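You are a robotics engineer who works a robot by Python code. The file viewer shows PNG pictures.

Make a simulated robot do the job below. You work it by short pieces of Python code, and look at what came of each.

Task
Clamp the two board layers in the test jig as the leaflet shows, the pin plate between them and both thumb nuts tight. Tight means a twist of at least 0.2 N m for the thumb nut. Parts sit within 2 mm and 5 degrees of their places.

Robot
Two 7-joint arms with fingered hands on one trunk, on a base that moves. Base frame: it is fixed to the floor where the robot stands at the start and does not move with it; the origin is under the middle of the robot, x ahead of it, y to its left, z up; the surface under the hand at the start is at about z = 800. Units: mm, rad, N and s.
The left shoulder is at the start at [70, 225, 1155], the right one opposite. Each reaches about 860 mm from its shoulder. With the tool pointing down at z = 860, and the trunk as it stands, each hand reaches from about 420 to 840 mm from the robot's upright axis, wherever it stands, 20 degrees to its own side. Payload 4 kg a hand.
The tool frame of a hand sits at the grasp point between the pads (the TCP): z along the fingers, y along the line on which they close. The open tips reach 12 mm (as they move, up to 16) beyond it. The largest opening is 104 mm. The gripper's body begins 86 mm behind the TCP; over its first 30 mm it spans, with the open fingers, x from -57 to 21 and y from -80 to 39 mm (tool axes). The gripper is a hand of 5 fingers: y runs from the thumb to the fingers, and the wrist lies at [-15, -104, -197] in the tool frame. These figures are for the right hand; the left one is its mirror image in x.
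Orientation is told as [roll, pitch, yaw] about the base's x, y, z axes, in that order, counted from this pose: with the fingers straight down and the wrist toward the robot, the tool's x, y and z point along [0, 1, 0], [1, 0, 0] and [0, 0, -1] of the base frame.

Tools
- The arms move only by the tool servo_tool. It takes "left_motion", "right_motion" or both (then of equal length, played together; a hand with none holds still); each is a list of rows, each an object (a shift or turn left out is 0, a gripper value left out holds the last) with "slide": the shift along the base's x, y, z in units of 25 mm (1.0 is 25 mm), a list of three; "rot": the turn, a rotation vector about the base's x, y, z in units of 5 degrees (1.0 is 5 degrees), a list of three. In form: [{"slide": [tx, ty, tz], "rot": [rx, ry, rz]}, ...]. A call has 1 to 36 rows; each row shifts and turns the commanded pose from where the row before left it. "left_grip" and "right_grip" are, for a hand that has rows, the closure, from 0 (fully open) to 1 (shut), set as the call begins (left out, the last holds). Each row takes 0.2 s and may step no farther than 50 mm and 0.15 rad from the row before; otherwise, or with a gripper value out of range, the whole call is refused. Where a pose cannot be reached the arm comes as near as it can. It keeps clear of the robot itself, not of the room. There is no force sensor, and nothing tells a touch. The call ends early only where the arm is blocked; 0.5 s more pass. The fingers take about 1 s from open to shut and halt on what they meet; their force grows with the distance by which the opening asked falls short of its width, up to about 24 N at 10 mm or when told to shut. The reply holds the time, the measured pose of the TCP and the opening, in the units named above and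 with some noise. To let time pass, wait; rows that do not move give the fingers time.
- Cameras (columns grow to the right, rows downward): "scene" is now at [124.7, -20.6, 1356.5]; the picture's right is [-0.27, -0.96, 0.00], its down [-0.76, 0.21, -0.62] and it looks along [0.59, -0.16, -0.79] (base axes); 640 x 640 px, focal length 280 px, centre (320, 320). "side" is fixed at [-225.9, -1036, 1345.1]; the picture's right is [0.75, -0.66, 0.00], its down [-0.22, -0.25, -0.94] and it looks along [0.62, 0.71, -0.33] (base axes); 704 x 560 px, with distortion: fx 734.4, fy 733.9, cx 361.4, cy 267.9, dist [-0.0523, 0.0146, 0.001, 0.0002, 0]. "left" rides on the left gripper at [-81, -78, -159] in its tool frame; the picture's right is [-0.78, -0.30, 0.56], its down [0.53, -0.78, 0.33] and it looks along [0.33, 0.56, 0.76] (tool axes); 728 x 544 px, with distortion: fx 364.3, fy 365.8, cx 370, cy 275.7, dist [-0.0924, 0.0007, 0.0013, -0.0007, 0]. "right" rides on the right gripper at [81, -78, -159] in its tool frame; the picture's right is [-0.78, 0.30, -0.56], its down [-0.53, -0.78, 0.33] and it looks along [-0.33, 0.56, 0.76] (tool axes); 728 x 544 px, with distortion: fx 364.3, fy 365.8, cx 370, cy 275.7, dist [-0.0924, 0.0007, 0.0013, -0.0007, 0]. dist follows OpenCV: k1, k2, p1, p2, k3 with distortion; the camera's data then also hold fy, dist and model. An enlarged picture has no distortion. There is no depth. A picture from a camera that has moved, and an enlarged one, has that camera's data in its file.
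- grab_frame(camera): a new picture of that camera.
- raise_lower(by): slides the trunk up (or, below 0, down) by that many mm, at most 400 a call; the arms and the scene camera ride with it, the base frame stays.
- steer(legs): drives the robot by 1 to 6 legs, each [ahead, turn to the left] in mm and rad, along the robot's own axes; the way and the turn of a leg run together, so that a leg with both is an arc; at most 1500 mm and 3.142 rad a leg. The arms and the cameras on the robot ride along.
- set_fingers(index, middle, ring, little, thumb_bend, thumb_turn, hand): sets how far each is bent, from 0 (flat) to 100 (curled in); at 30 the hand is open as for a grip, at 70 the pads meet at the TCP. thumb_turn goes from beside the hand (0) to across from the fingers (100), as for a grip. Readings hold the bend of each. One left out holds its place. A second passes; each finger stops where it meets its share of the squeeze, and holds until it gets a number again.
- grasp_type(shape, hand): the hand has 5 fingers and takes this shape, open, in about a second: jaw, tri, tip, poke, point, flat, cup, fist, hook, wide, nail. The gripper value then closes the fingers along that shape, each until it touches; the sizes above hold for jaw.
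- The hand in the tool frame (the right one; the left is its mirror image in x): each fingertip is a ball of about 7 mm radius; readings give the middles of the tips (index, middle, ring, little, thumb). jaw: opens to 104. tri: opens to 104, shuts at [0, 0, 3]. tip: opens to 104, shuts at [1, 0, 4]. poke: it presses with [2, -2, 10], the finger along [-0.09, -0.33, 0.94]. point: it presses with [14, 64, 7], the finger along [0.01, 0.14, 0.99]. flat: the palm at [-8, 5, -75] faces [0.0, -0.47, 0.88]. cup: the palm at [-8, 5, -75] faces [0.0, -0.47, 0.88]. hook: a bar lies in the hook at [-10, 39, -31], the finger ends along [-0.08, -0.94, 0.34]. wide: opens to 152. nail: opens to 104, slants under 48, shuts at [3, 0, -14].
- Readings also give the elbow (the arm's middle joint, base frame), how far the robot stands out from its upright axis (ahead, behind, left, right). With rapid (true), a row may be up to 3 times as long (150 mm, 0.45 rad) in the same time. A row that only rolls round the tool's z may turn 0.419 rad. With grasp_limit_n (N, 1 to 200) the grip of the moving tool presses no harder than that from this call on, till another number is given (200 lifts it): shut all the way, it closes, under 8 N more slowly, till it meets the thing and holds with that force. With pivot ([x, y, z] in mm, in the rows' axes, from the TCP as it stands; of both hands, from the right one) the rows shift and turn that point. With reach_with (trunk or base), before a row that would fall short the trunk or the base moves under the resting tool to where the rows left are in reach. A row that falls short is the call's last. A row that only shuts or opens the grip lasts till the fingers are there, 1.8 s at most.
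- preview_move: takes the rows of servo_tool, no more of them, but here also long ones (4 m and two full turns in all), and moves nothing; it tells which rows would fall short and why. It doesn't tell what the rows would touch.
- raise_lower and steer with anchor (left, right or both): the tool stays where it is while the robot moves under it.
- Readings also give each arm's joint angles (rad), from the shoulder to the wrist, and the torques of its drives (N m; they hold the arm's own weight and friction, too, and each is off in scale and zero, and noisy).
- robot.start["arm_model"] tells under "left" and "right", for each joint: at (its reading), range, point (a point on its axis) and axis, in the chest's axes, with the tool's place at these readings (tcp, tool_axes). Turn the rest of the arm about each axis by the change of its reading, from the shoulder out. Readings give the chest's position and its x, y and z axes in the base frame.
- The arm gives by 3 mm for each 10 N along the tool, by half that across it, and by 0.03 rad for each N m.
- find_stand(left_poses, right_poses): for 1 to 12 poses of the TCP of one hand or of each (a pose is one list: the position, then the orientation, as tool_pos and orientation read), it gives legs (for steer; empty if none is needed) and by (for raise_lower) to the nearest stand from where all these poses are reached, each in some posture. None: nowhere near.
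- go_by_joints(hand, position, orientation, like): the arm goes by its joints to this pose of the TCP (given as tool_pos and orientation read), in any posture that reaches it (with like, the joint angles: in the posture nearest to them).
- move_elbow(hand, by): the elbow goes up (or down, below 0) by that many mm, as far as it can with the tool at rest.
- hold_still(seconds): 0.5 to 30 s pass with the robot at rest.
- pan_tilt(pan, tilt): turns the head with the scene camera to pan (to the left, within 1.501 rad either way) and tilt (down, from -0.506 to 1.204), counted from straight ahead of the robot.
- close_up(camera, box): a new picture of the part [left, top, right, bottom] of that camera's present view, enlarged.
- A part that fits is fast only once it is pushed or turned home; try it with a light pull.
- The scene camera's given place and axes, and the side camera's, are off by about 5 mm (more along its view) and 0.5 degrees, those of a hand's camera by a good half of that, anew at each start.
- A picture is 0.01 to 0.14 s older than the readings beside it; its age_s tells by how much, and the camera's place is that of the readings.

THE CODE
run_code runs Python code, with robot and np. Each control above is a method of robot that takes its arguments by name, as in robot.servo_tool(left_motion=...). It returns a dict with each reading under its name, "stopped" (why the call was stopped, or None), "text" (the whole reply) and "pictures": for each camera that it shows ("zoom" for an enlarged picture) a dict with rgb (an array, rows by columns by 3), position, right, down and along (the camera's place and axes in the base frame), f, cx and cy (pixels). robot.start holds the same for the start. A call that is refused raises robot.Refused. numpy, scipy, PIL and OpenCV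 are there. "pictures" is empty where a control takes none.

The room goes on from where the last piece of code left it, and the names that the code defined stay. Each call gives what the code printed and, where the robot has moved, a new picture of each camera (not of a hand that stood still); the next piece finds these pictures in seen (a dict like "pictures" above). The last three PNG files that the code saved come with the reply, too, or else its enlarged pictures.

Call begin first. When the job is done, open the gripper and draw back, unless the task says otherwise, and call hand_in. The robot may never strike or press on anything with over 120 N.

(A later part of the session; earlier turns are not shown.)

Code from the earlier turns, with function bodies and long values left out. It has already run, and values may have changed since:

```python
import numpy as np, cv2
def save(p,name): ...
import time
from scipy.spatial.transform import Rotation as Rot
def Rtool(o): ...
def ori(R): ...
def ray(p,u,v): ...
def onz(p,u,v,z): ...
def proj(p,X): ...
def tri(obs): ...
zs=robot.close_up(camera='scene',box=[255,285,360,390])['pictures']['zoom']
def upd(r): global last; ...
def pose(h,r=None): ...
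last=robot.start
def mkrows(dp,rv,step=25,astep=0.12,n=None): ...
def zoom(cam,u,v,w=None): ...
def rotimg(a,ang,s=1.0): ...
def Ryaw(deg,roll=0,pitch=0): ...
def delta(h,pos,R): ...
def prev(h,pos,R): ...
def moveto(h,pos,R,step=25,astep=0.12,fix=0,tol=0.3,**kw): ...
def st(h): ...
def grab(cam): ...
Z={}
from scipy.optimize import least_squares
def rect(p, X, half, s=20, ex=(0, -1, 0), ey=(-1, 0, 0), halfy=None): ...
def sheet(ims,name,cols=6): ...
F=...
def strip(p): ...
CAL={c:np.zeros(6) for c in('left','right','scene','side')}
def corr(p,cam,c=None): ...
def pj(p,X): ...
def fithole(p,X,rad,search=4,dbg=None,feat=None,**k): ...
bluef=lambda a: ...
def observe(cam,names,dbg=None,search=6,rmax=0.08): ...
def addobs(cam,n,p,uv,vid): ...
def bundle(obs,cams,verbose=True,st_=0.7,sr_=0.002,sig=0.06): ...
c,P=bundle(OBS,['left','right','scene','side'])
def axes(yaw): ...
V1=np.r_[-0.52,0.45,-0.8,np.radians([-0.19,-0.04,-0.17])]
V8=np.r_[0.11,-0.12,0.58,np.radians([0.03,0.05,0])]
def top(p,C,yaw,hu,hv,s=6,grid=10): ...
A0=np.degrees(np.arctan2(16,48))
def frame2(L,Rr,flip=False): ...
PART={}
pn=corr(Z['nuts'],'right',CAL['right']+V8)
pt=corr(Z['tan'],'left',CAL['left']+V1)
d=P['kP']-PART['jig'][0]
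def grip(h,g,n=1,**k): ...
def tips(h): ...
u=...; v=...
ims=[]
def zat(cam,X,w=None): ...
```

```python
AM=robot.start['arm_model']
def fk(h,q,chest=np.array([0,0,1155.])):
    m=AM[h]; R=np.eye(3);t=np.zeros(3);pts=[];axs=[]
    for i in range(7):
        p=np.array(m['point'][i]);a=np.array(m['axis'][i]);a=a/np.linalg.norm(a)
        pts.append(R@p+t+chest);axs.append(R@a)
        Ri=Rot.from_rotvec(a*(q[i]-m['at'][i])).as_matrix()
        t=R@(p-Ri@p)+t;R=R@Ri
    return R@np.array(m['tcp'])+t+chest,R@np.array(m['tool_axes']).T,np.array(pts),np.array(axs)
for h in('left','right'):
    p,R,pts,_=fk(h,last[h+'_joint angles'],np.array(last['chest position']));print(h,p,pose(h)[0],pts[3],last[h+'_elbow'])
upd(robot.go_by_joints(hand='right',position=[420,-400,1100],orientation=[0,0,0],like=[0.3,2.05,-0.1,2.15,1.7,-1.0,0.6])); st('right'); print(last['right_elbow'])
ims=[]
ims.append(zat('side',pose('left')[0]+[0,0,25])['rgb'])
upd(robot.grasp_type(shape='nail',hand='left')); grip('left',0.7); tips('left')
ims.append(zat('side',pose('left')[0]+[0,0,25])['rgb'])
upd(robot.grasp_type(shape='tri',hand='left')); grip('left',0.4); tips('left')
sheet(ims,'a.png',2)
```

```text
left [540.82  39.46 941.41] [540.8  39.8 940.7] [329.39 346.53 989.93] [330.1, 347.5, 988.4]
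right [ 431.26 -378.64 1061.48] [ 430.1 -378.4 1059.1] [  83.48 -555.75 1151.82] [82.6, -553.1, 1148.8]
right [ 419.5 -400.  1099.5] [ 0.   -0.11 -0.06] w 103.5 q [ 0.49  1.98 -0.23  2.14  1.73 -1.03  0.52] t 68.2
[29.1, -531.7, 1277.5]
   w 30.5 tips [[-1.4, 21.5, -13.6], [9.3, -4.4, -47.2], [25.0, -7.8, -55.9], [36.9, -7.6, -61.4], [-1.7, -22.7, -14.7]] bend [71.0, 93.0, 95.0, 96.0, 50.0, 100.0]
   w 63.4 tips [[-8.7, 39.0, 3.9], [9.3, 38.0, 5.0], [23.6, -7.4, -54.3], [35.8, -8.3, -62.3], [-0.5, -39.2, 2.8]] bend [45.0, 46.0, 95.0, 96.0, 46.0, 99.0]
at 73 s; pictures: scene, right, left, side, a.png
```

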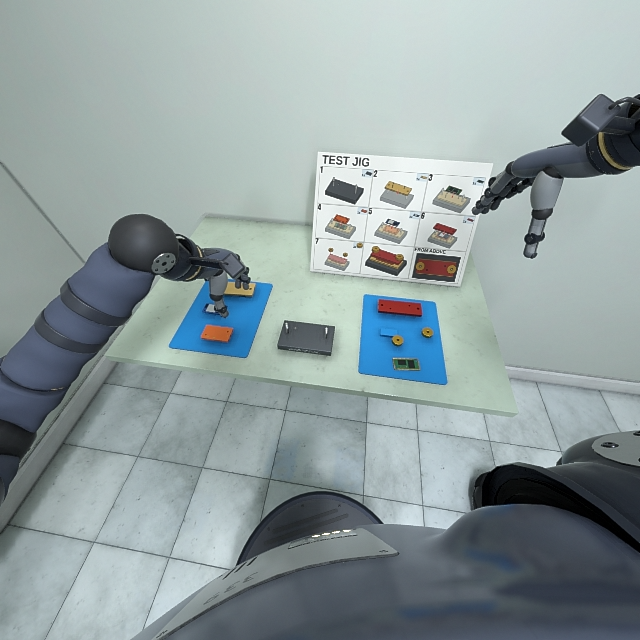

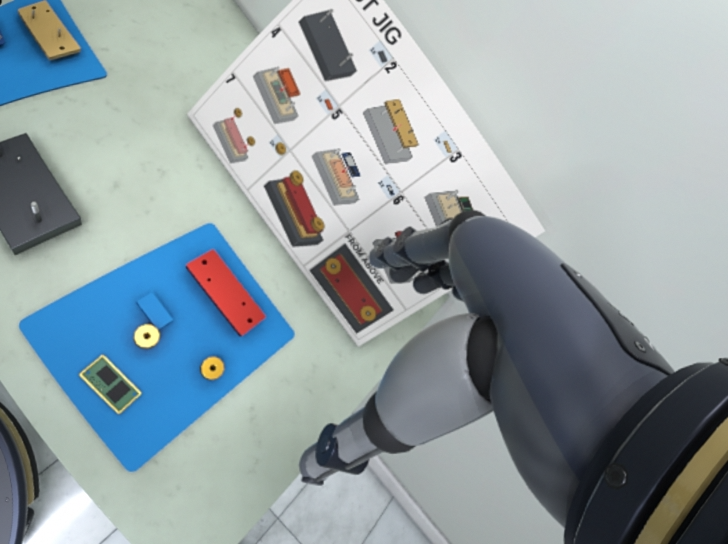

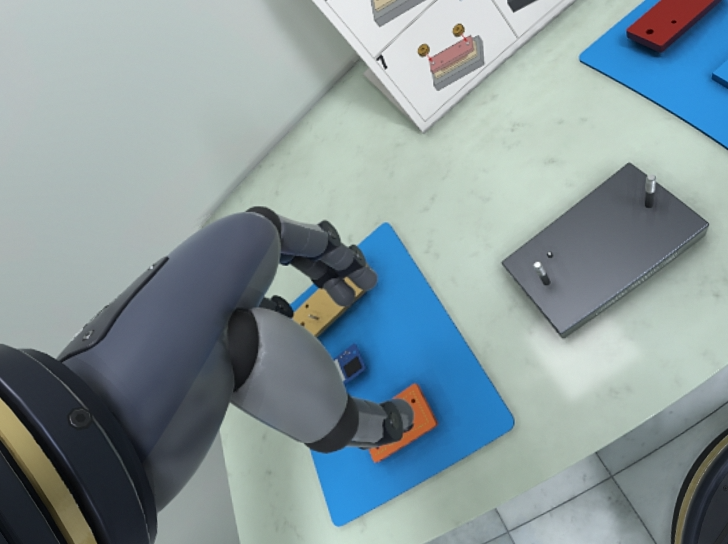

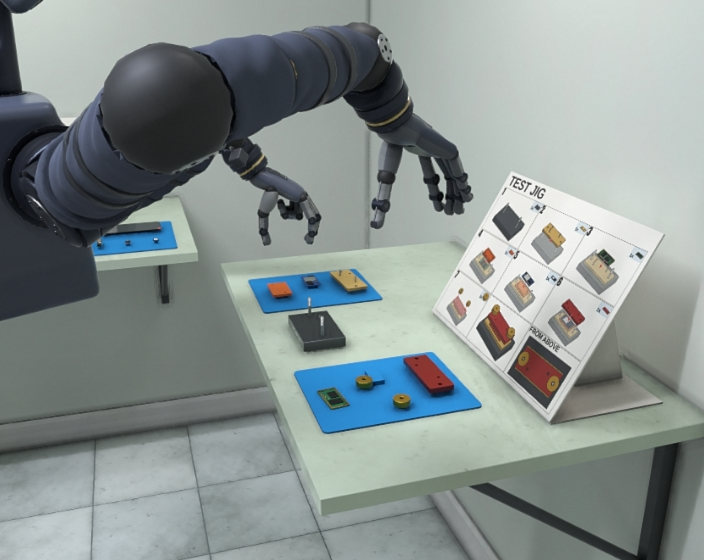

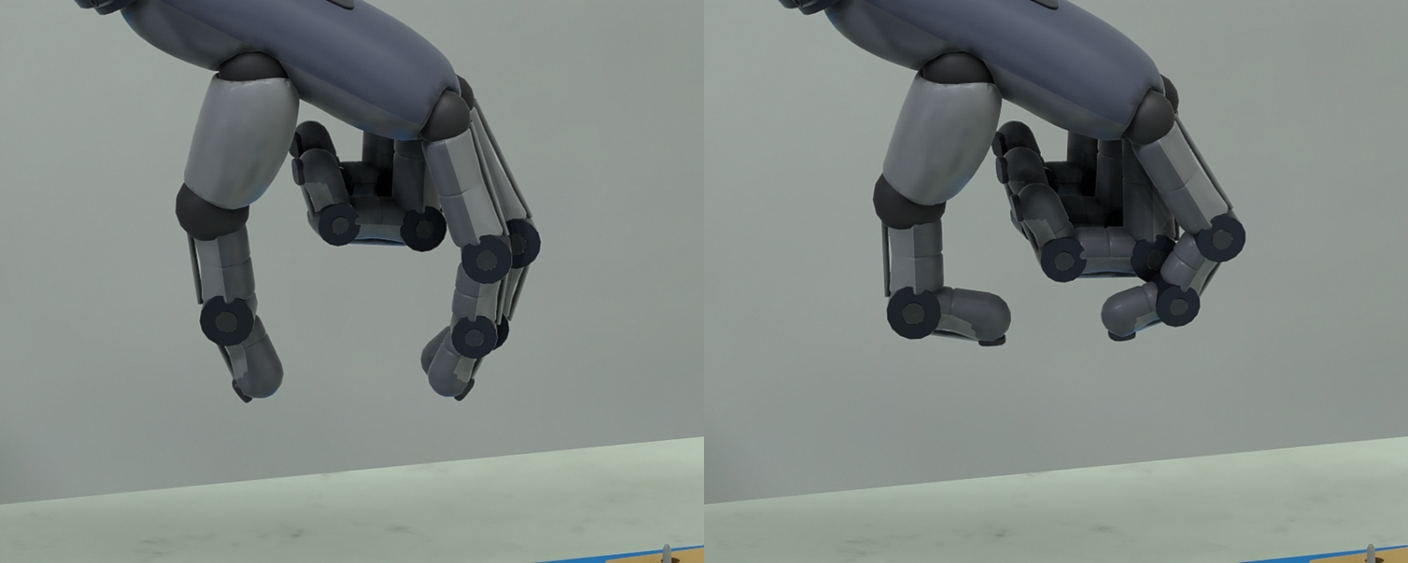

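```python
C,y=PART['tan']
moveto('left',[C[0],C[1],870],Ryaw(y)); 
moveto('left',[C[0],C[1],835],Ryaw(y),step=10,fix=2); st('left'); tips('left')
def tipsw(h):
    p,R=pose(h); return p+np.array(last[h+'_fingertips'])@R.T
def mark(p,pts,rad=None,col=(255,0,255)):
    im=p['rgb'].copy()
    for X in np.atleast_2d(pts):
        uv,w=pj(p,X); rr=3 if rad is None else rad*p['f']/w
        cv2.circle(im,(int((uv[0]-.5)*8),int((uv[1]-.5)*8)),int(rr*8),col,1,cv2.LINE_AA,3)
    return im
def views(X,cams=('side','scene','left'),h=None,ws={'left':260,'right':260},name='a.png',cols=None):
    ims=[];ps={}
    for cam in cams:
        p=zat(cam,X,ws.get(cam)); ps[cam]=p
        im=mark(p,tipsw(h)[[0,1,4]],7) if h else p['rgb']
        H=544; ims.append(cv2.resize(im,(int(im.shape[1]*H/im.shape[0]),H)))
    save(np.hstack(ims),name); return ps
ps=views(C,h='left')
```

```text
left [699.7  53.9 836.6] [  0.11  -0.11 -19.54] w 63.3 q [ 1.    0.21 -0.89  1.13  0.62 -1.13  0.34] t 77.6
   w 63.3 tips [[-8.7, 39.0, 3.9], [9.3, 38.0, 5.0], [23.6, -7.4, -54.3], [36.0, -7.7, -60.7], [-0.5, -39.2, 2.8]] bend [45.0, 46.0, 95.0, 96.0, 46.0, 99.0]
at 78 s; pictures: scene, left, side, a.png
```

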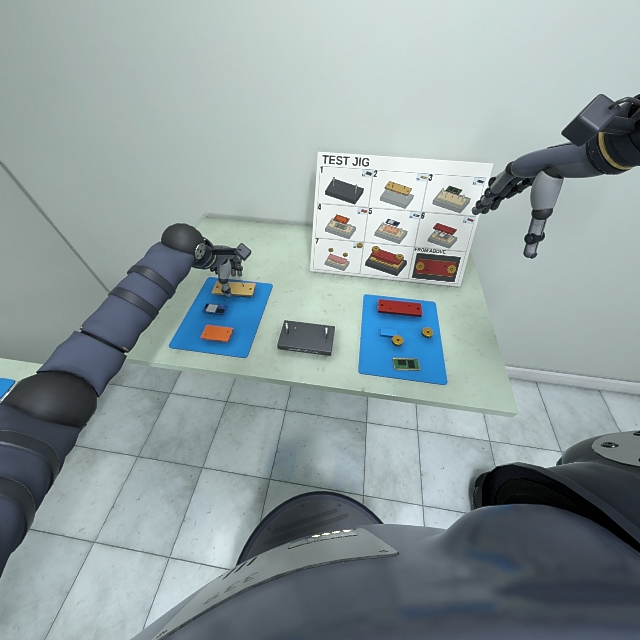

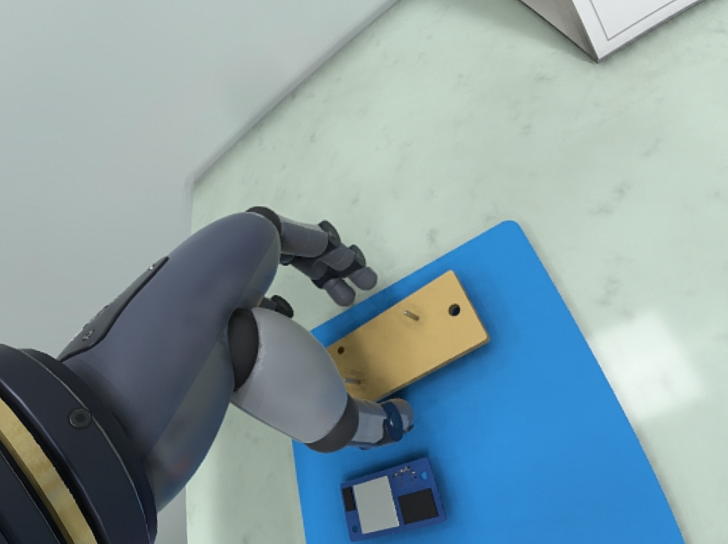

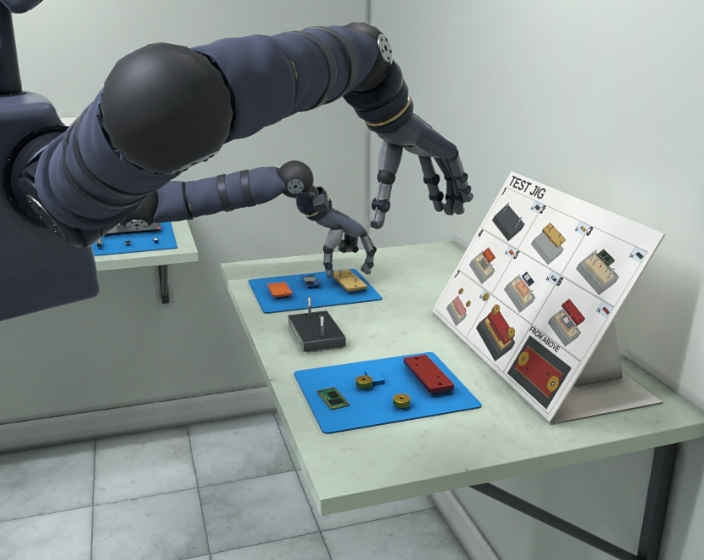

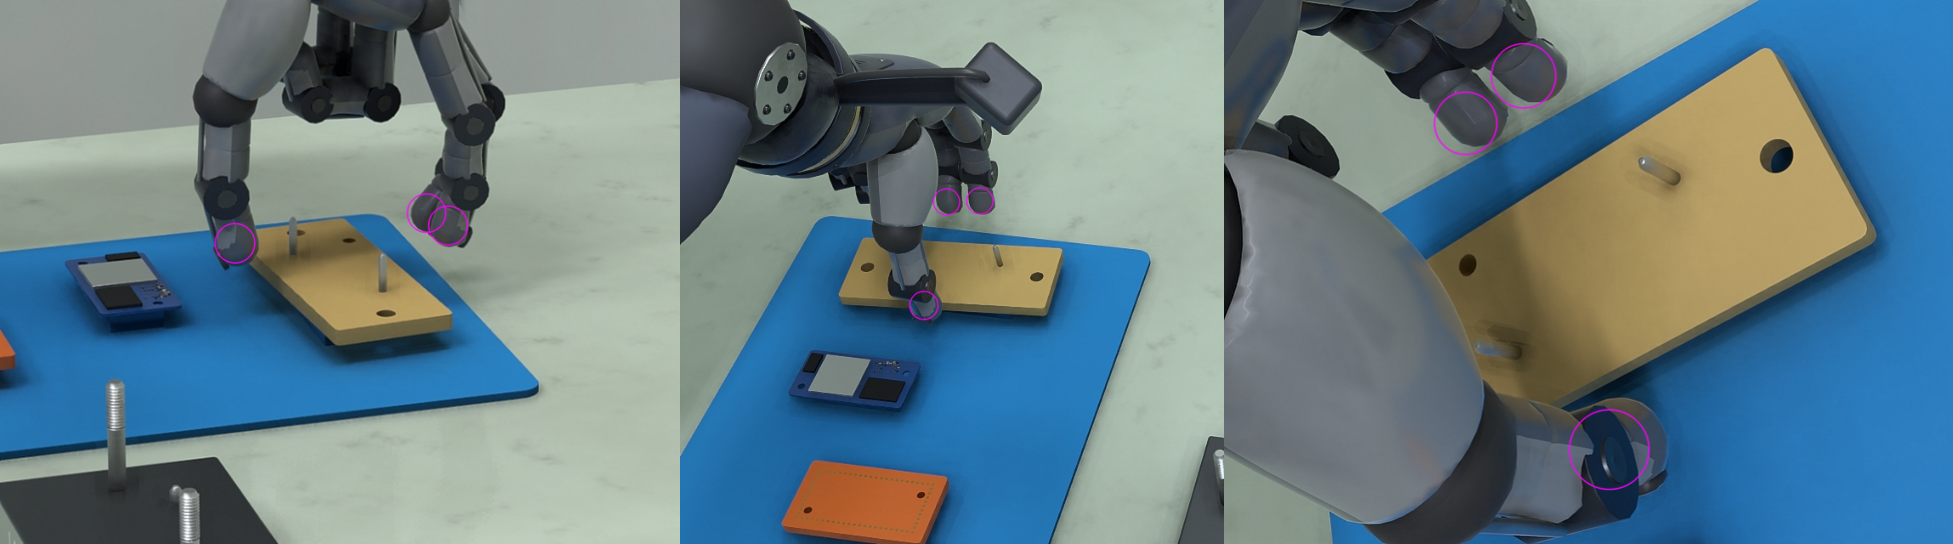

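```python
def rel(h,dp,rv=(0,0,0),n=None,step=10,astep=0.12,**k):
    return upd(robot.servo_tool(**{h+'_motion':mkrows(dp,rv,step,astep,n)},**k))
def tq(h): return np.array(last[h+'_joint torques'])
for d in [(0,0,-1),(0,0,-1),(0,0,-1),(0,0,-2),(0,0,-5)]:
    rel('left',d); print(d,pose('left')[0],last['clock'],last['chest position'],tq('left'))
upd(robot.hold_still(seconds=1)); print(pose('left')[0])
for d in [(.5,0,0),(.5,0,0),(.5,0,0),(-.5,0,0),(-.5,0,0),(-.5,0,0)]:
    rel('left',d); print(d,pose('left')[0],last['clock'])
```

```text
(0, 0, -1) [699.6  53.3 835.2] 77.9 [0.9, -0.5, 1155.7] [19.04 -2.12  4.93  3.94 -0.39  0.79  0.04]
(0, 0, -1) [700.8  53.6 833.8] 78.3 [0.8, -0.6, 1155.7] [19.03 -2.22  5.02  4.06 -0.38  0.81  0.05]
(0, 0, -1) [701.4  55.3 832.6] 78.8 [0.9, -0.5, 1155.7] [19.04 -1.81  5.02  4.15 -0.38  0.8   0.05]
(0, 0, -2) [700.4  53.1 830.8] 79.4 [0.9, -0.6, 1155.7] [18.99 -2.04  4.89  4.02 -0.41  0.73  0.1 ]
(0, 0, -5) [699.7  54.2 826.2] 80.1 [0.9, -0.5, 1155.7] [18.88 -2.16  4.81  3.87 -0.41  0.8   0.05]
[699.6  54.  826.2]
(0.5, 0, 0) [699.7  54.1 826.1] 81.3
(0.5, 0, 0) [701.   53.7 826. ] 81.8
(0.5, 0, 0) [701.1  53.7 826.2] 82.1
(-0.5, 0, 0) [701.1  53.6 826.2] 82.4
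(-0.5, 0, 0) [700.6  53.5 825.2] 83.0
(-0.5, 0, 0) [698.8  53.8 826. ] 83.5
at 84 s; pictures: scene, left, side
```

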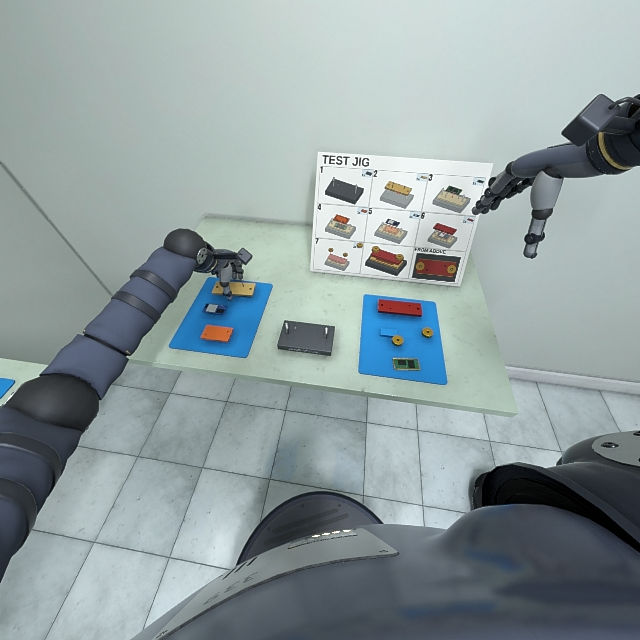

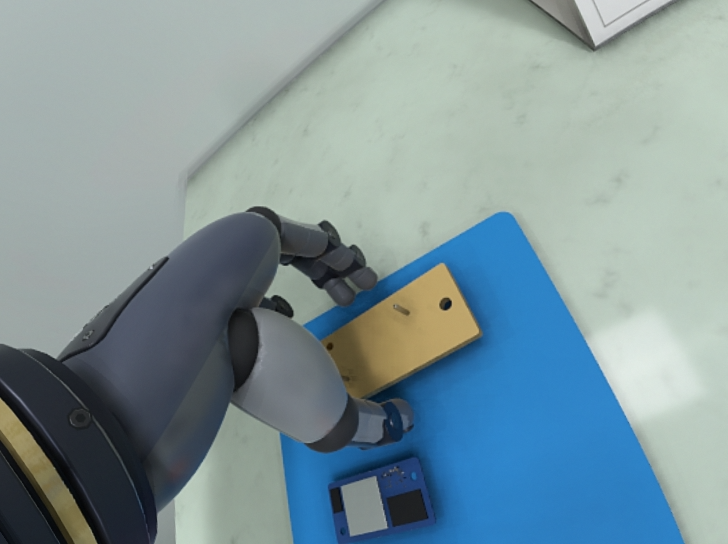

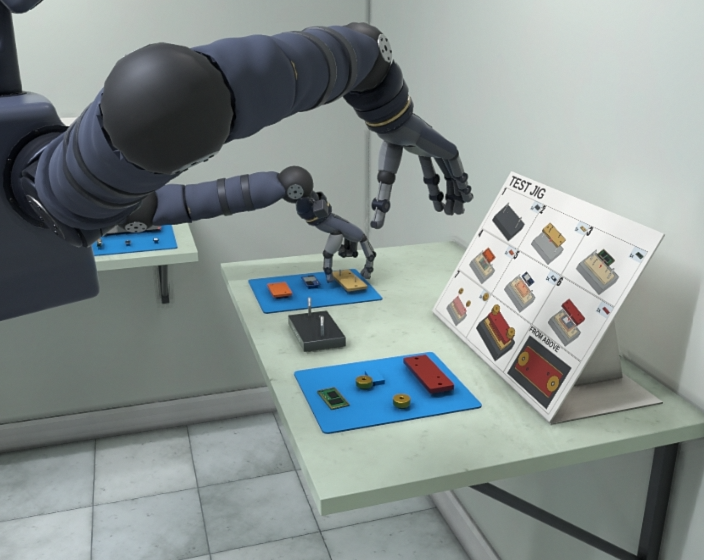

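```python
def refix(z,ref):
    q=dict(z)
    for k in('position','right','down','along'): q[k]=ref[k]
    return q
ref=corr(grab('left'),'left')
def meas():
    out=[]
    for n in('tR','tK','bR'):
        u,v=proj(ref,F[n][0]); z=refix(zoom('left',u,v),ref)
        out.append(fithole(z,F[n][0],F[n][1],search=5)[0][:2]-F[n][0][:2])
    return -np.ravel(out)
print(meas(),pose('left')[0])
for d in [(.5,0,0),(.5,0,0),(.5,0,0),(0,.5,0),(0,.5,0),(-.5,0,0),(-.5,0,0),(-.5,0,0),(0,-.5,0),(0,-.5,0)]:
    rel('left',d); time.sleep(0.4); print(d,meas(),pose('left')[0])
```

```text
[ 0.37 -0.24  0.85  0.14  0.25  0.43] [698.8  53.8 826. ]
(0.5, 0, 0) [ 1.09 -0.38  1.36 -0.22  1.06  0.08] [699.2  52.5 824.1]
(0.5, 0, 0) [ 1.58 -0.39  1.72 -0.44  1.71 -0.16] [700.   53.7 825.1]
(0.5, 0, 0) [ 1.72 -0.46  1.93 -0.45  1.8  -0.17] [700.   53.6 825.3]
(0, 0.5, 0) [1.95 0.1  2.15 0.05 2.09 0.35] [700.3  54.2 825.2]
(0, 0.5, 0) [2.07 0.26 2.26 0.23 2.18 0.52] [701.   55.  825.1]
(-0.5, 0, 0) [2.16 1.45 2.59 1.82 2.01 2.08] [700.4  56.1 826.9]
(-0.5, 0, 0) [1.94 1.43 2.32 1.74 1.82 2.01] [700.3  56.1 826.7]
(-0.5, 0, 0) [1.87 1.48 2.24 1.77 1.76 2.07] [700.3  56.1 826.7]
(0, -0.5, 0) [1.68 0.36 2.04 0.6  1.62 0.89] [701.2  54.4 826.2]
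(0, -0.5, 0) [1.61 0.39 1.96 0.6  1.58 0.88] [701.2  54.5 826.1]
at 87 s; pictures: scene, side, 362_zoom.png, 363_zoom.png, 364_zoom.png
```

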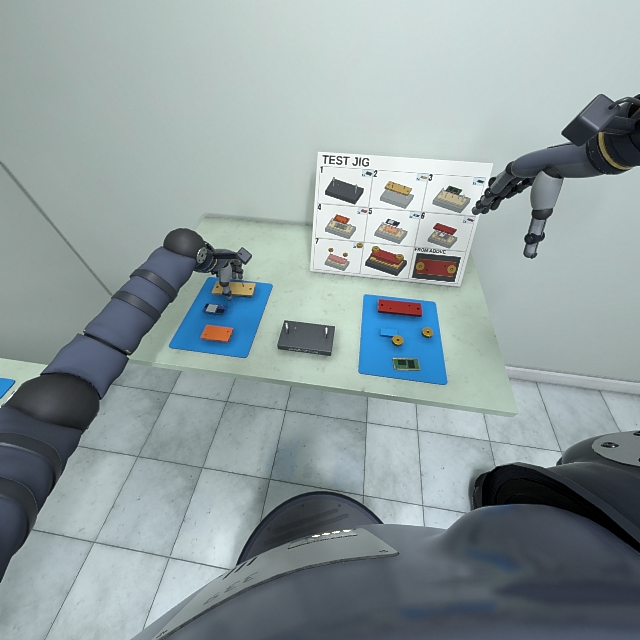

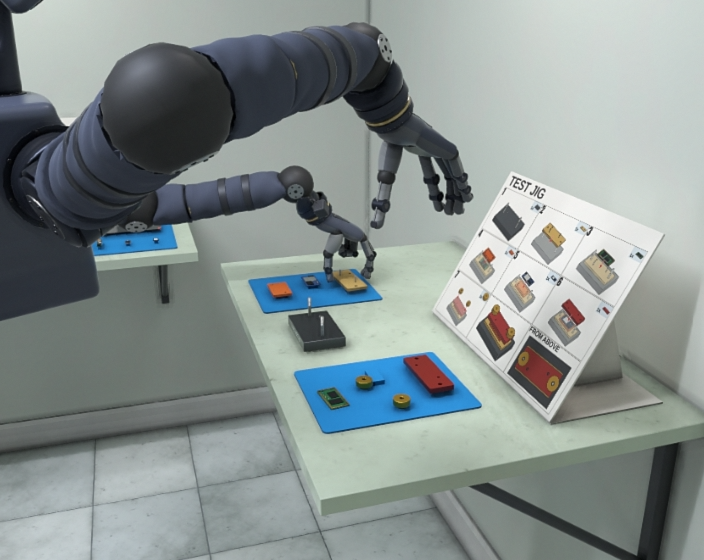

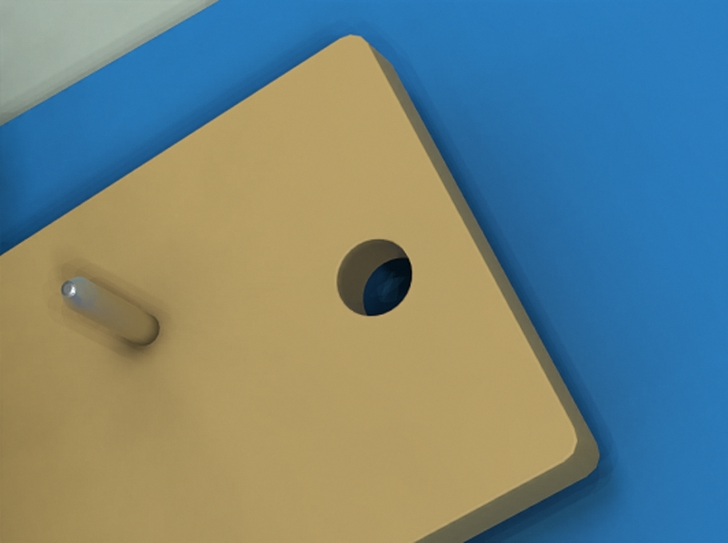

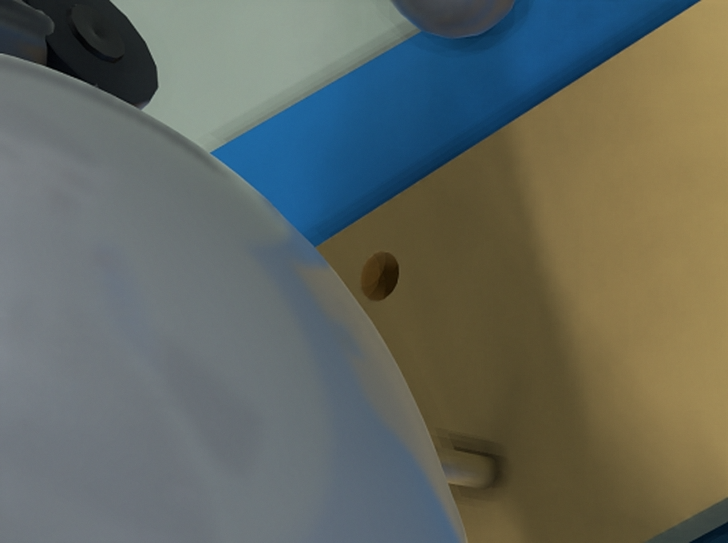

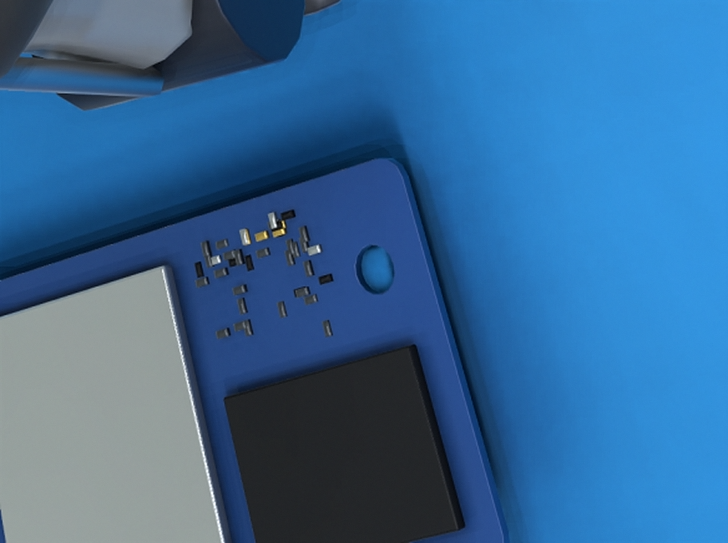

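```python
rel('left',(-1,-0.5,-7.3),step=4); st('left')
grip('left',1.0,grasp_limit_n=12); upd(robot.hold_still(seconds=0.5)); st('left'); tips('left')
ps=views(C,h='left')
```

```text
left [698.7  53.3 817.4] [  0.11  -0.11 -19.54] w 63.3 q [ 0.98  0.2  -0.89  1.1   0.61 -1.1   0.33] t 88.2
left [698.8  53.1 817.4] [  0.11  -0.11 -19.54] w 36.2 q [ 0.98  0.2  -0.89  1.1   0.61 -1.1   0.33] t 90.2
   w 36.2 tips [[-8.8, 23.7, 4.3], [9.3, 23.3, 4.3], [25.1, -8.4, -61.2], [35.9, -8.6, -67.0], [-1.6, -30.4, 3.2]] bend [57.0, 57.0, 99.0, 100.0, 55.0, 100.0]
at 90 s; pictures: scene, left, side, a.png
```

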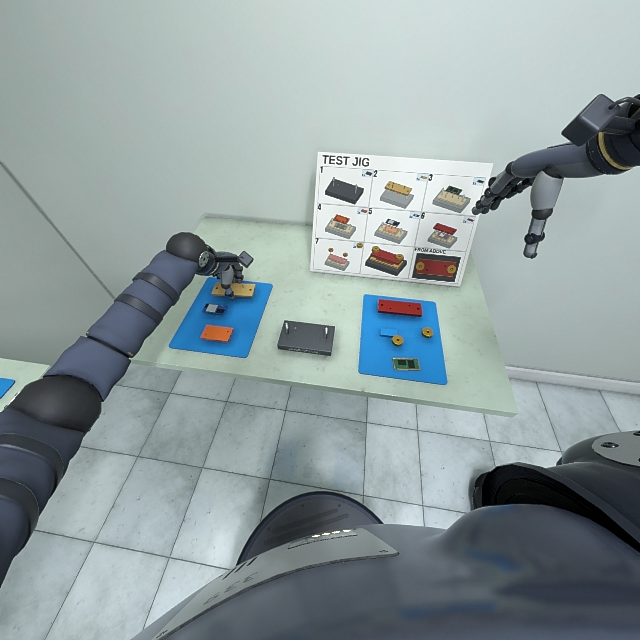

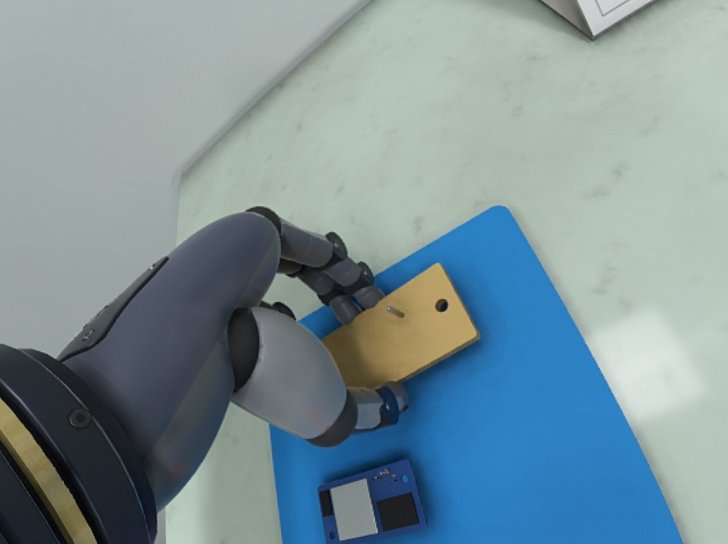

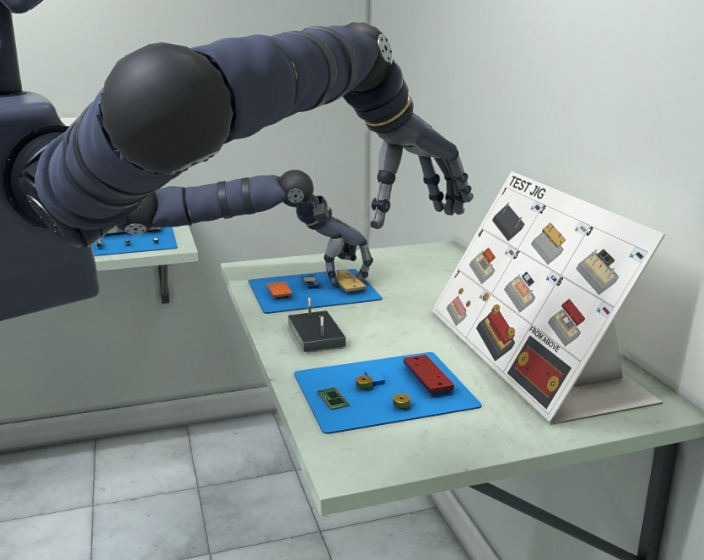

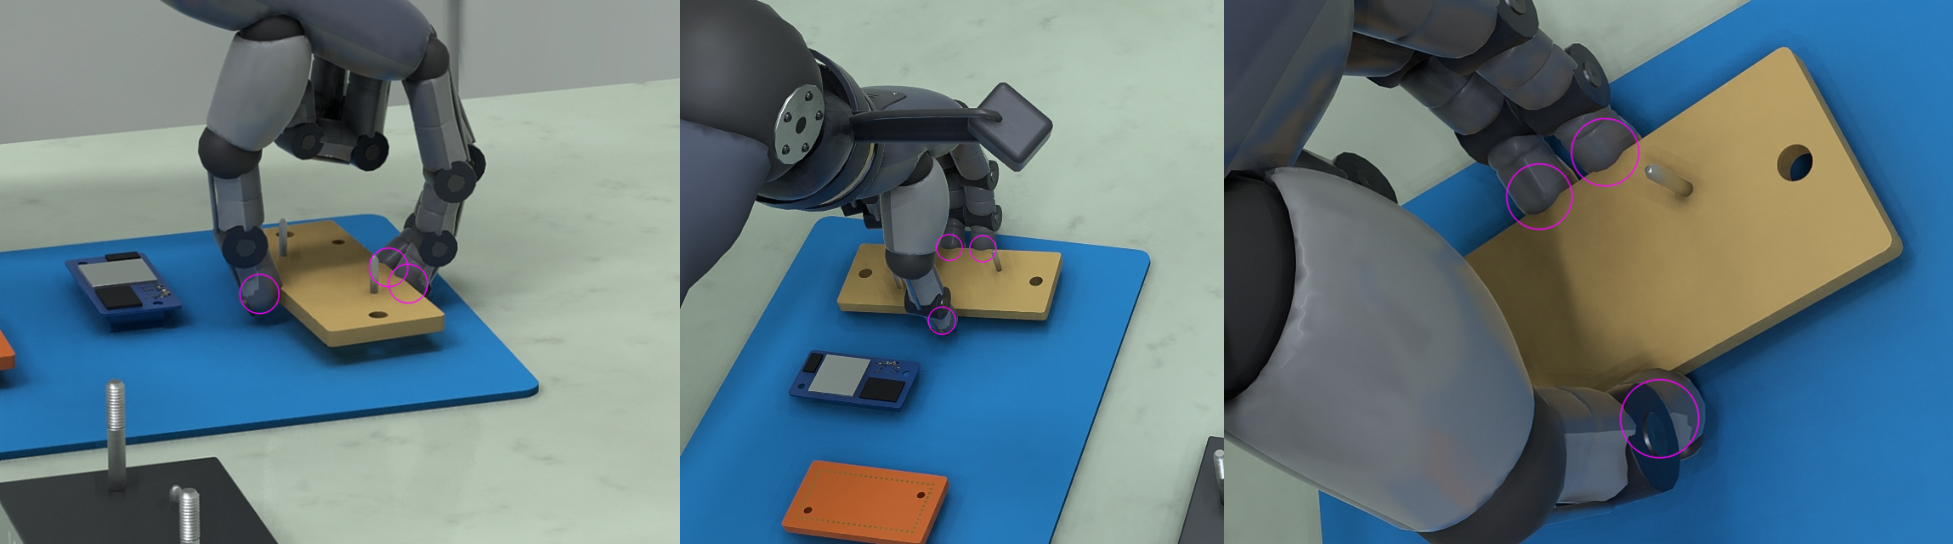

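```python
rel('left',(0,0,20),step=5); st('left')
rel('left',(0,0,50),step=15)
JC,JY=PART['jig']; JU,JV=axes(JY)
moveto('left',JC*[1,1,0]+3.5*JV+[0,0,888],Ryaw(JY),step=20); st('left')
rel('left',(0,0,-15),step=5); upd(robot.hold_still(seconds=0.5)); st('left'); tips('left')
ps=views(JC,h=None,ws={'left':300})
print(strip(zs)); print(strip(grab('scene')))
```

```text
left [698.7  52.8 838.1] [  0.11  -0.11 -19.54] w 35.4 q [ 1.01  0.21 -0.9   1.13  0.63 -1.14  0.35] t 91.3
left [499.5 -96.9 887.9] [ -0.11   0.   -23.32] w 35.4 q [ 0.91  0.07 -1.08  1.76  0.41 -1.61  0.82] t 95.5
left [500.9 -97.6 874.6] [ -0.11   0.23 -23.49] w 35.4 q [ 0.89  0.08 -1.09  1.75  0.4  -1.58  0.82] t 97.0
   w 35.4 tips [[-8.8, 23.7, 4.3], [7.6, 22.7, 4.2], [24.6, -5.6, -64.4], [37.0, -5.6, -71.0], [-1.6, -30.4, 3.2]] bend [57.0, 57.0, 100.0, 100.0, 55.0, 100.0]
{'position': array([ 124.7,  -20.6, 1356.5]), 'right': array([-0.27, -0.96,  0.  ]), 'down': array([-0.76,  0.21, -0.62]), 'along': array([ 0.59, -0.16, -0.79]), 'f': 1706.0, 'cx': 396.2, 'cy': 213.3, 'age_s': 0.05}
{'position': array([ 124.7,  -20.8, 1357.2]), 'right': array([-0.27, -0.96, -0.  ]), 'down': array([-0.76,  0.21, -0.62]), 'along': array([ 0.59, -0.16, -0.79]), 'f': 279.9, 'cx': 320.0, 'cy': 320.0, 'age_s': 0.04}
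at 97 s; pictures: scene, left, side, a.png
```

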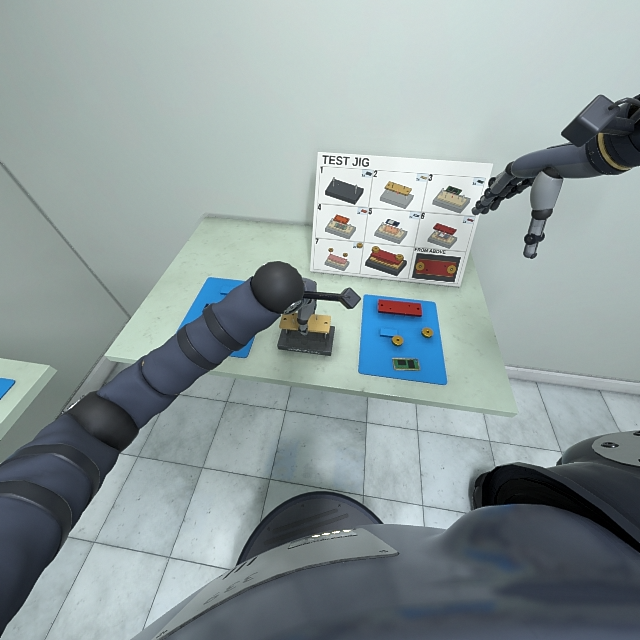

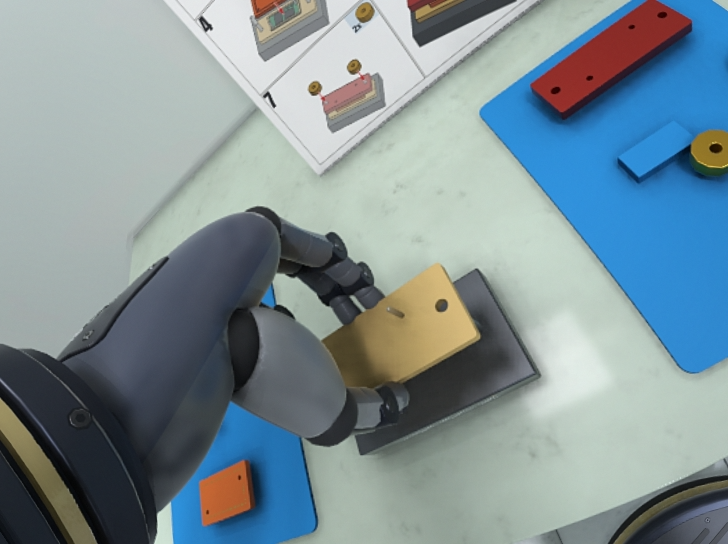

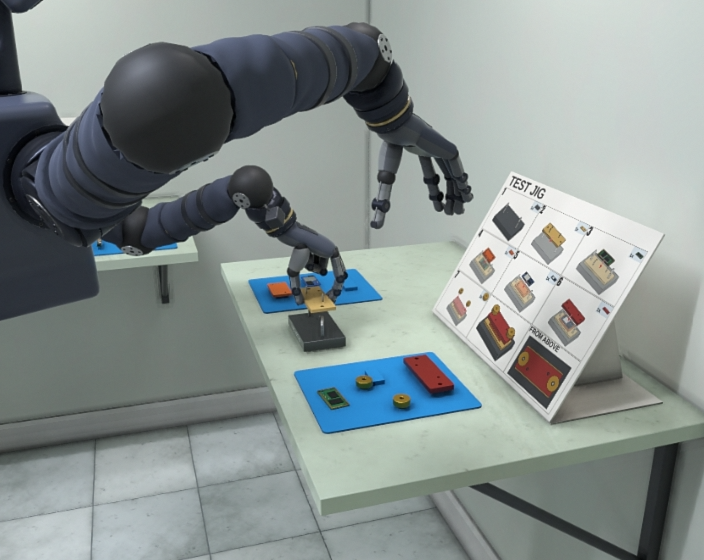

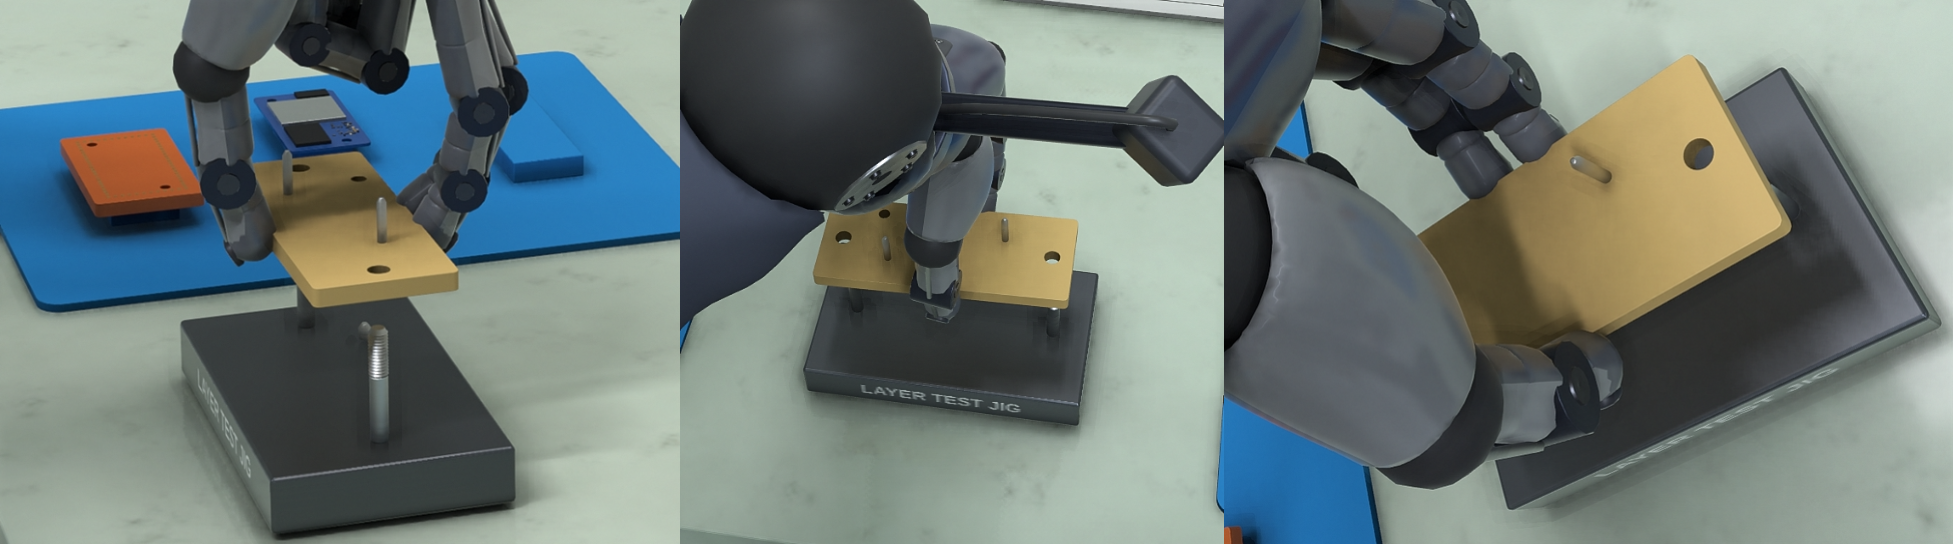

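```python
SBOX=[255,285,360,390]; DBOX=[258,262,378,358]
REFS=corr(zs,'scene')
def gray(a): return cv2.cvtColor(a,cv2.COLOR_RGB2GRAY).astype(np.float32)
def shift(a,b,box):
    x0,y0,x1,y1=box; m=12
    T=gray(a)[y0:y1,x0:x1]; I=gray(b)[y0-m:y1+m,x0-m:x1+m]
    R=cv2.matchTemplate(I,T,cv2.TM_CCOEFF_NORMED); j,i=np.unravel_index(R.argmax(),R.shape)
    if not(0<i<2*m and 0<j<2*m): return np.zeros(2),0
    dx=(R[j,i-1]-R[j,i+1])/(2*(R[j,i-1]-2*R[j,i]+R[j,i+1]));dy=(R[j-1,i]-R[j+1,i])/(2*(R[j-1,i]-2*R[j,i]+R[j+1,i]))
    return np.array([i+dx-m,j+dy-m]),R.max()
def scenepic(verbose=False):
    z=robot.close_up(camera='scene',box=SBOX)['pictures']['zoom']
    q=refix(z,REFS); s,sc=shift(zs['rgb'],z['rgb'],(195,378,405,424))
    if verbose or sc<0.8: print('scene shift',s,sc)
    if sc>0.8: q['cx']+=s[0];q['cy']+=s[1]
    return q
def sidepic(): return corr(robot.close_up(camera='side',box=DBOX)['pictures']['zoom'],'side')
JR=np.stack([JU,JV,[0,0,1.]],1); J0=np.array([JC[0],JC[1],0])
def toJ(X): return (np.array(X)-J0)@JR
def fromJ(x): return J0+np.array(x,float)@JR.T
MODEL={'tan':[((-45,0,0),3.42),((45,0,0),3.42),((-30,15,0),2.5)],
       'red':[((-45,0,0),3.36),((45,0,0),3.36),((-24,-9,0),2.23),((24,7,0),2.23)],
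       'orange':[((-24,-9,0),1.85),((24,7,0),1.85)],'blue':[((-24,-9,0),1.85),((24,7,0),1.85)],'green':[((-24,-9,0),1.8),((24,7,0),1.8)]}
def ppts(x,pts): return fromJ(x[:3]+Rot.from_rotvec(x[3:6]).apply(np.array(pts,float)))
def fitpart(part,x0,pics,search=3,feat=None,tilt=0.02,show=True):
    x0=np.array(x0,float);obs=[];dbg=[]
    Rw=JR@Rot.from_rotvec(x0[3:]).as_matrix()
    for k,p in enumerate(pics):
        for i,(pt,rad) in enumerate(MODEL[part]):
            X=ppts(x0,[pt])[0]; uv,w=pj(p,X); H,W=p['rgb'].shape[:2]
            if not(10<uv[0]<W-10 and 10<uv[1]<H-10): continue
            Xn,r,rms,sc=fithole(p,X,rad,search=search,dbg=dbg,feat=feat,ex=Rw[:,0],ey=-Rw[:,1])
            ok=abs(r-rad)<0.25 and rms<0.13 and sc>25
            cv2.putText(dbg[-1],'%d %d %s'%(k,i,'ok' if ok else 'BAD'),(3,14),0,0.5,(255,255,255),1)
            if ok: obs.append((p,pt,pj(p,Xn)[0]))
    def res(x):
        r=[]
        for p,pt,uv in obs:
            q,w=pj(p,ppts(x,[pt])[0]); r+=list((q-uv)*w/p['f'])
        return np.r_[r,(x[3:5]-x0[3:5])/tilt*0.1,(x[:3]-x0[:3])*0.005]
    s=least_squares(res,x0,loss='soft_l1',f_scale=0.2); x=s.x
    print(part,'n',len(obs),'pos',x[:3],'rot',np.degrees(x[3:]),'maxres %.2f'%np.abs(s.fun[:-5]).max(),'holes off',[toJ(ppts(x,[pt])[0])-pt for pt,_ in MODEL[part][:2]])
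    if show: sheet(dbg,'dbg.png',8)
    return x
sp=scenepic(True);dp_=sidepic()
for n in('sL','sR'):
    print(n,toJ(F[n][0]))
X,r,rms,sc=fithole(dp_,F['sR'][0],2.05,search=1); print(toJ(X),r,rms,sc)
x=fitpart('tan',[0,0,874,0,0,0],[sp,dp_],search=4)
```

```text
scene shift [-0.21  1.05] 0.8522188
sL [-45.1    0.   856.08]
sR [ 45.1   -0.   856.14]
[ 44.58  -0.17 856.14] 2.1523985247787802 0.10991377158315263 31.485584
tan n 6 pos [ -1.51  -0.19 873.25] rot [-0.28 -0.77  1.14] maxres 0.05 holes off [array([ -1.5 ,  -1.09, 872.65]), array([ -1.53,   0.7 , 873.86])]
at 97 s; pictures: dbg.png
```

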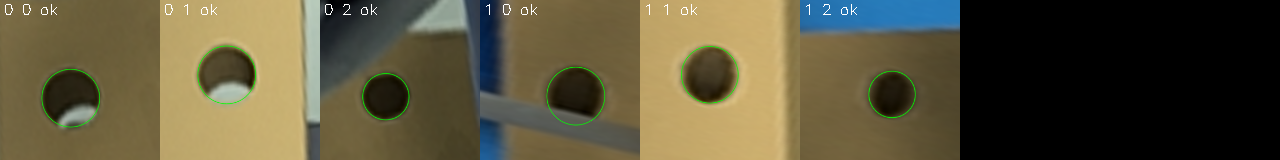

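```python
def align(h,x,tgt,gain=1.0,step=3,rot=(1,1,1)):
    tgt=np.array(tgt,float)
    if len(tgt)==3: tgt=np.r_[tgt,0,0,0]
    rv=JR@((Rot.from_rotvec(tgt[3:])*Rot.from_rotvec(x[3:]).inv()).as_rotvec()*rot)*gain
    Cw=fromJ(x[:3]); d=(fromJ(tgt[:3])-Cw); d[:2]*=gain
    p,_=pose(h)
    dp=d+Rot.from_rotvec(rv).apply(p-Cw)-(p-Cw)
    n=max(2,int(np.ceil(max(np.linalg.norm(dp)/step,np.linalg.norm(rv)/0.05))))
    upd(robot.servo_tool(**{h+'_motion':mkrows(dp,rv,n=n)+[{'slide':[0,0,0]}]*2}))
    y=x.copy(); y[:3]=toJ(Cw+d); y[3:]=(Rot.from_rotvec(JR.T@rv)*Rot.from_rotvec(x[3:])).as_rotvec()
    return y
x=align('left',x,[0,0,866]); x=fitpart('tan',x,[scenepic(),sidepic()],search=2.5)
x=align('left',x,[0,0,863.5]); x=fitpart('tan',x,[scenepic(),sidepic()],search=2.5)
st('left')
ps=views(JC,h=None,ws={'left':300})
```

```text
tan n 5 pos [  0.72  -0.79 866.27] rot [ 0.06 -0.49 -1.4 ] maxres 0.06 holes off [array([  0.74,   0.31, 865.89]), array([  0.71,  -1.89, 866.65])]
tan n 5 pos [ -0.63   0.39 862.7 ] rot [-0.16  0.03  0.45] maxres 0.03 holes off [array([ -0.63,   0.04, 862.72]), array([ -0.64,   0.75, 862.68])]
left [500.1 -98.4 863.2] [  1.03  -0.17 -23.32] w 36.1 q [ 0.87  0.08 -1.11  1.74  0.37 -1.57  0.82] t 99.0
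at 99 s; pictures: scene, left, side, dbg.png, a.png
```

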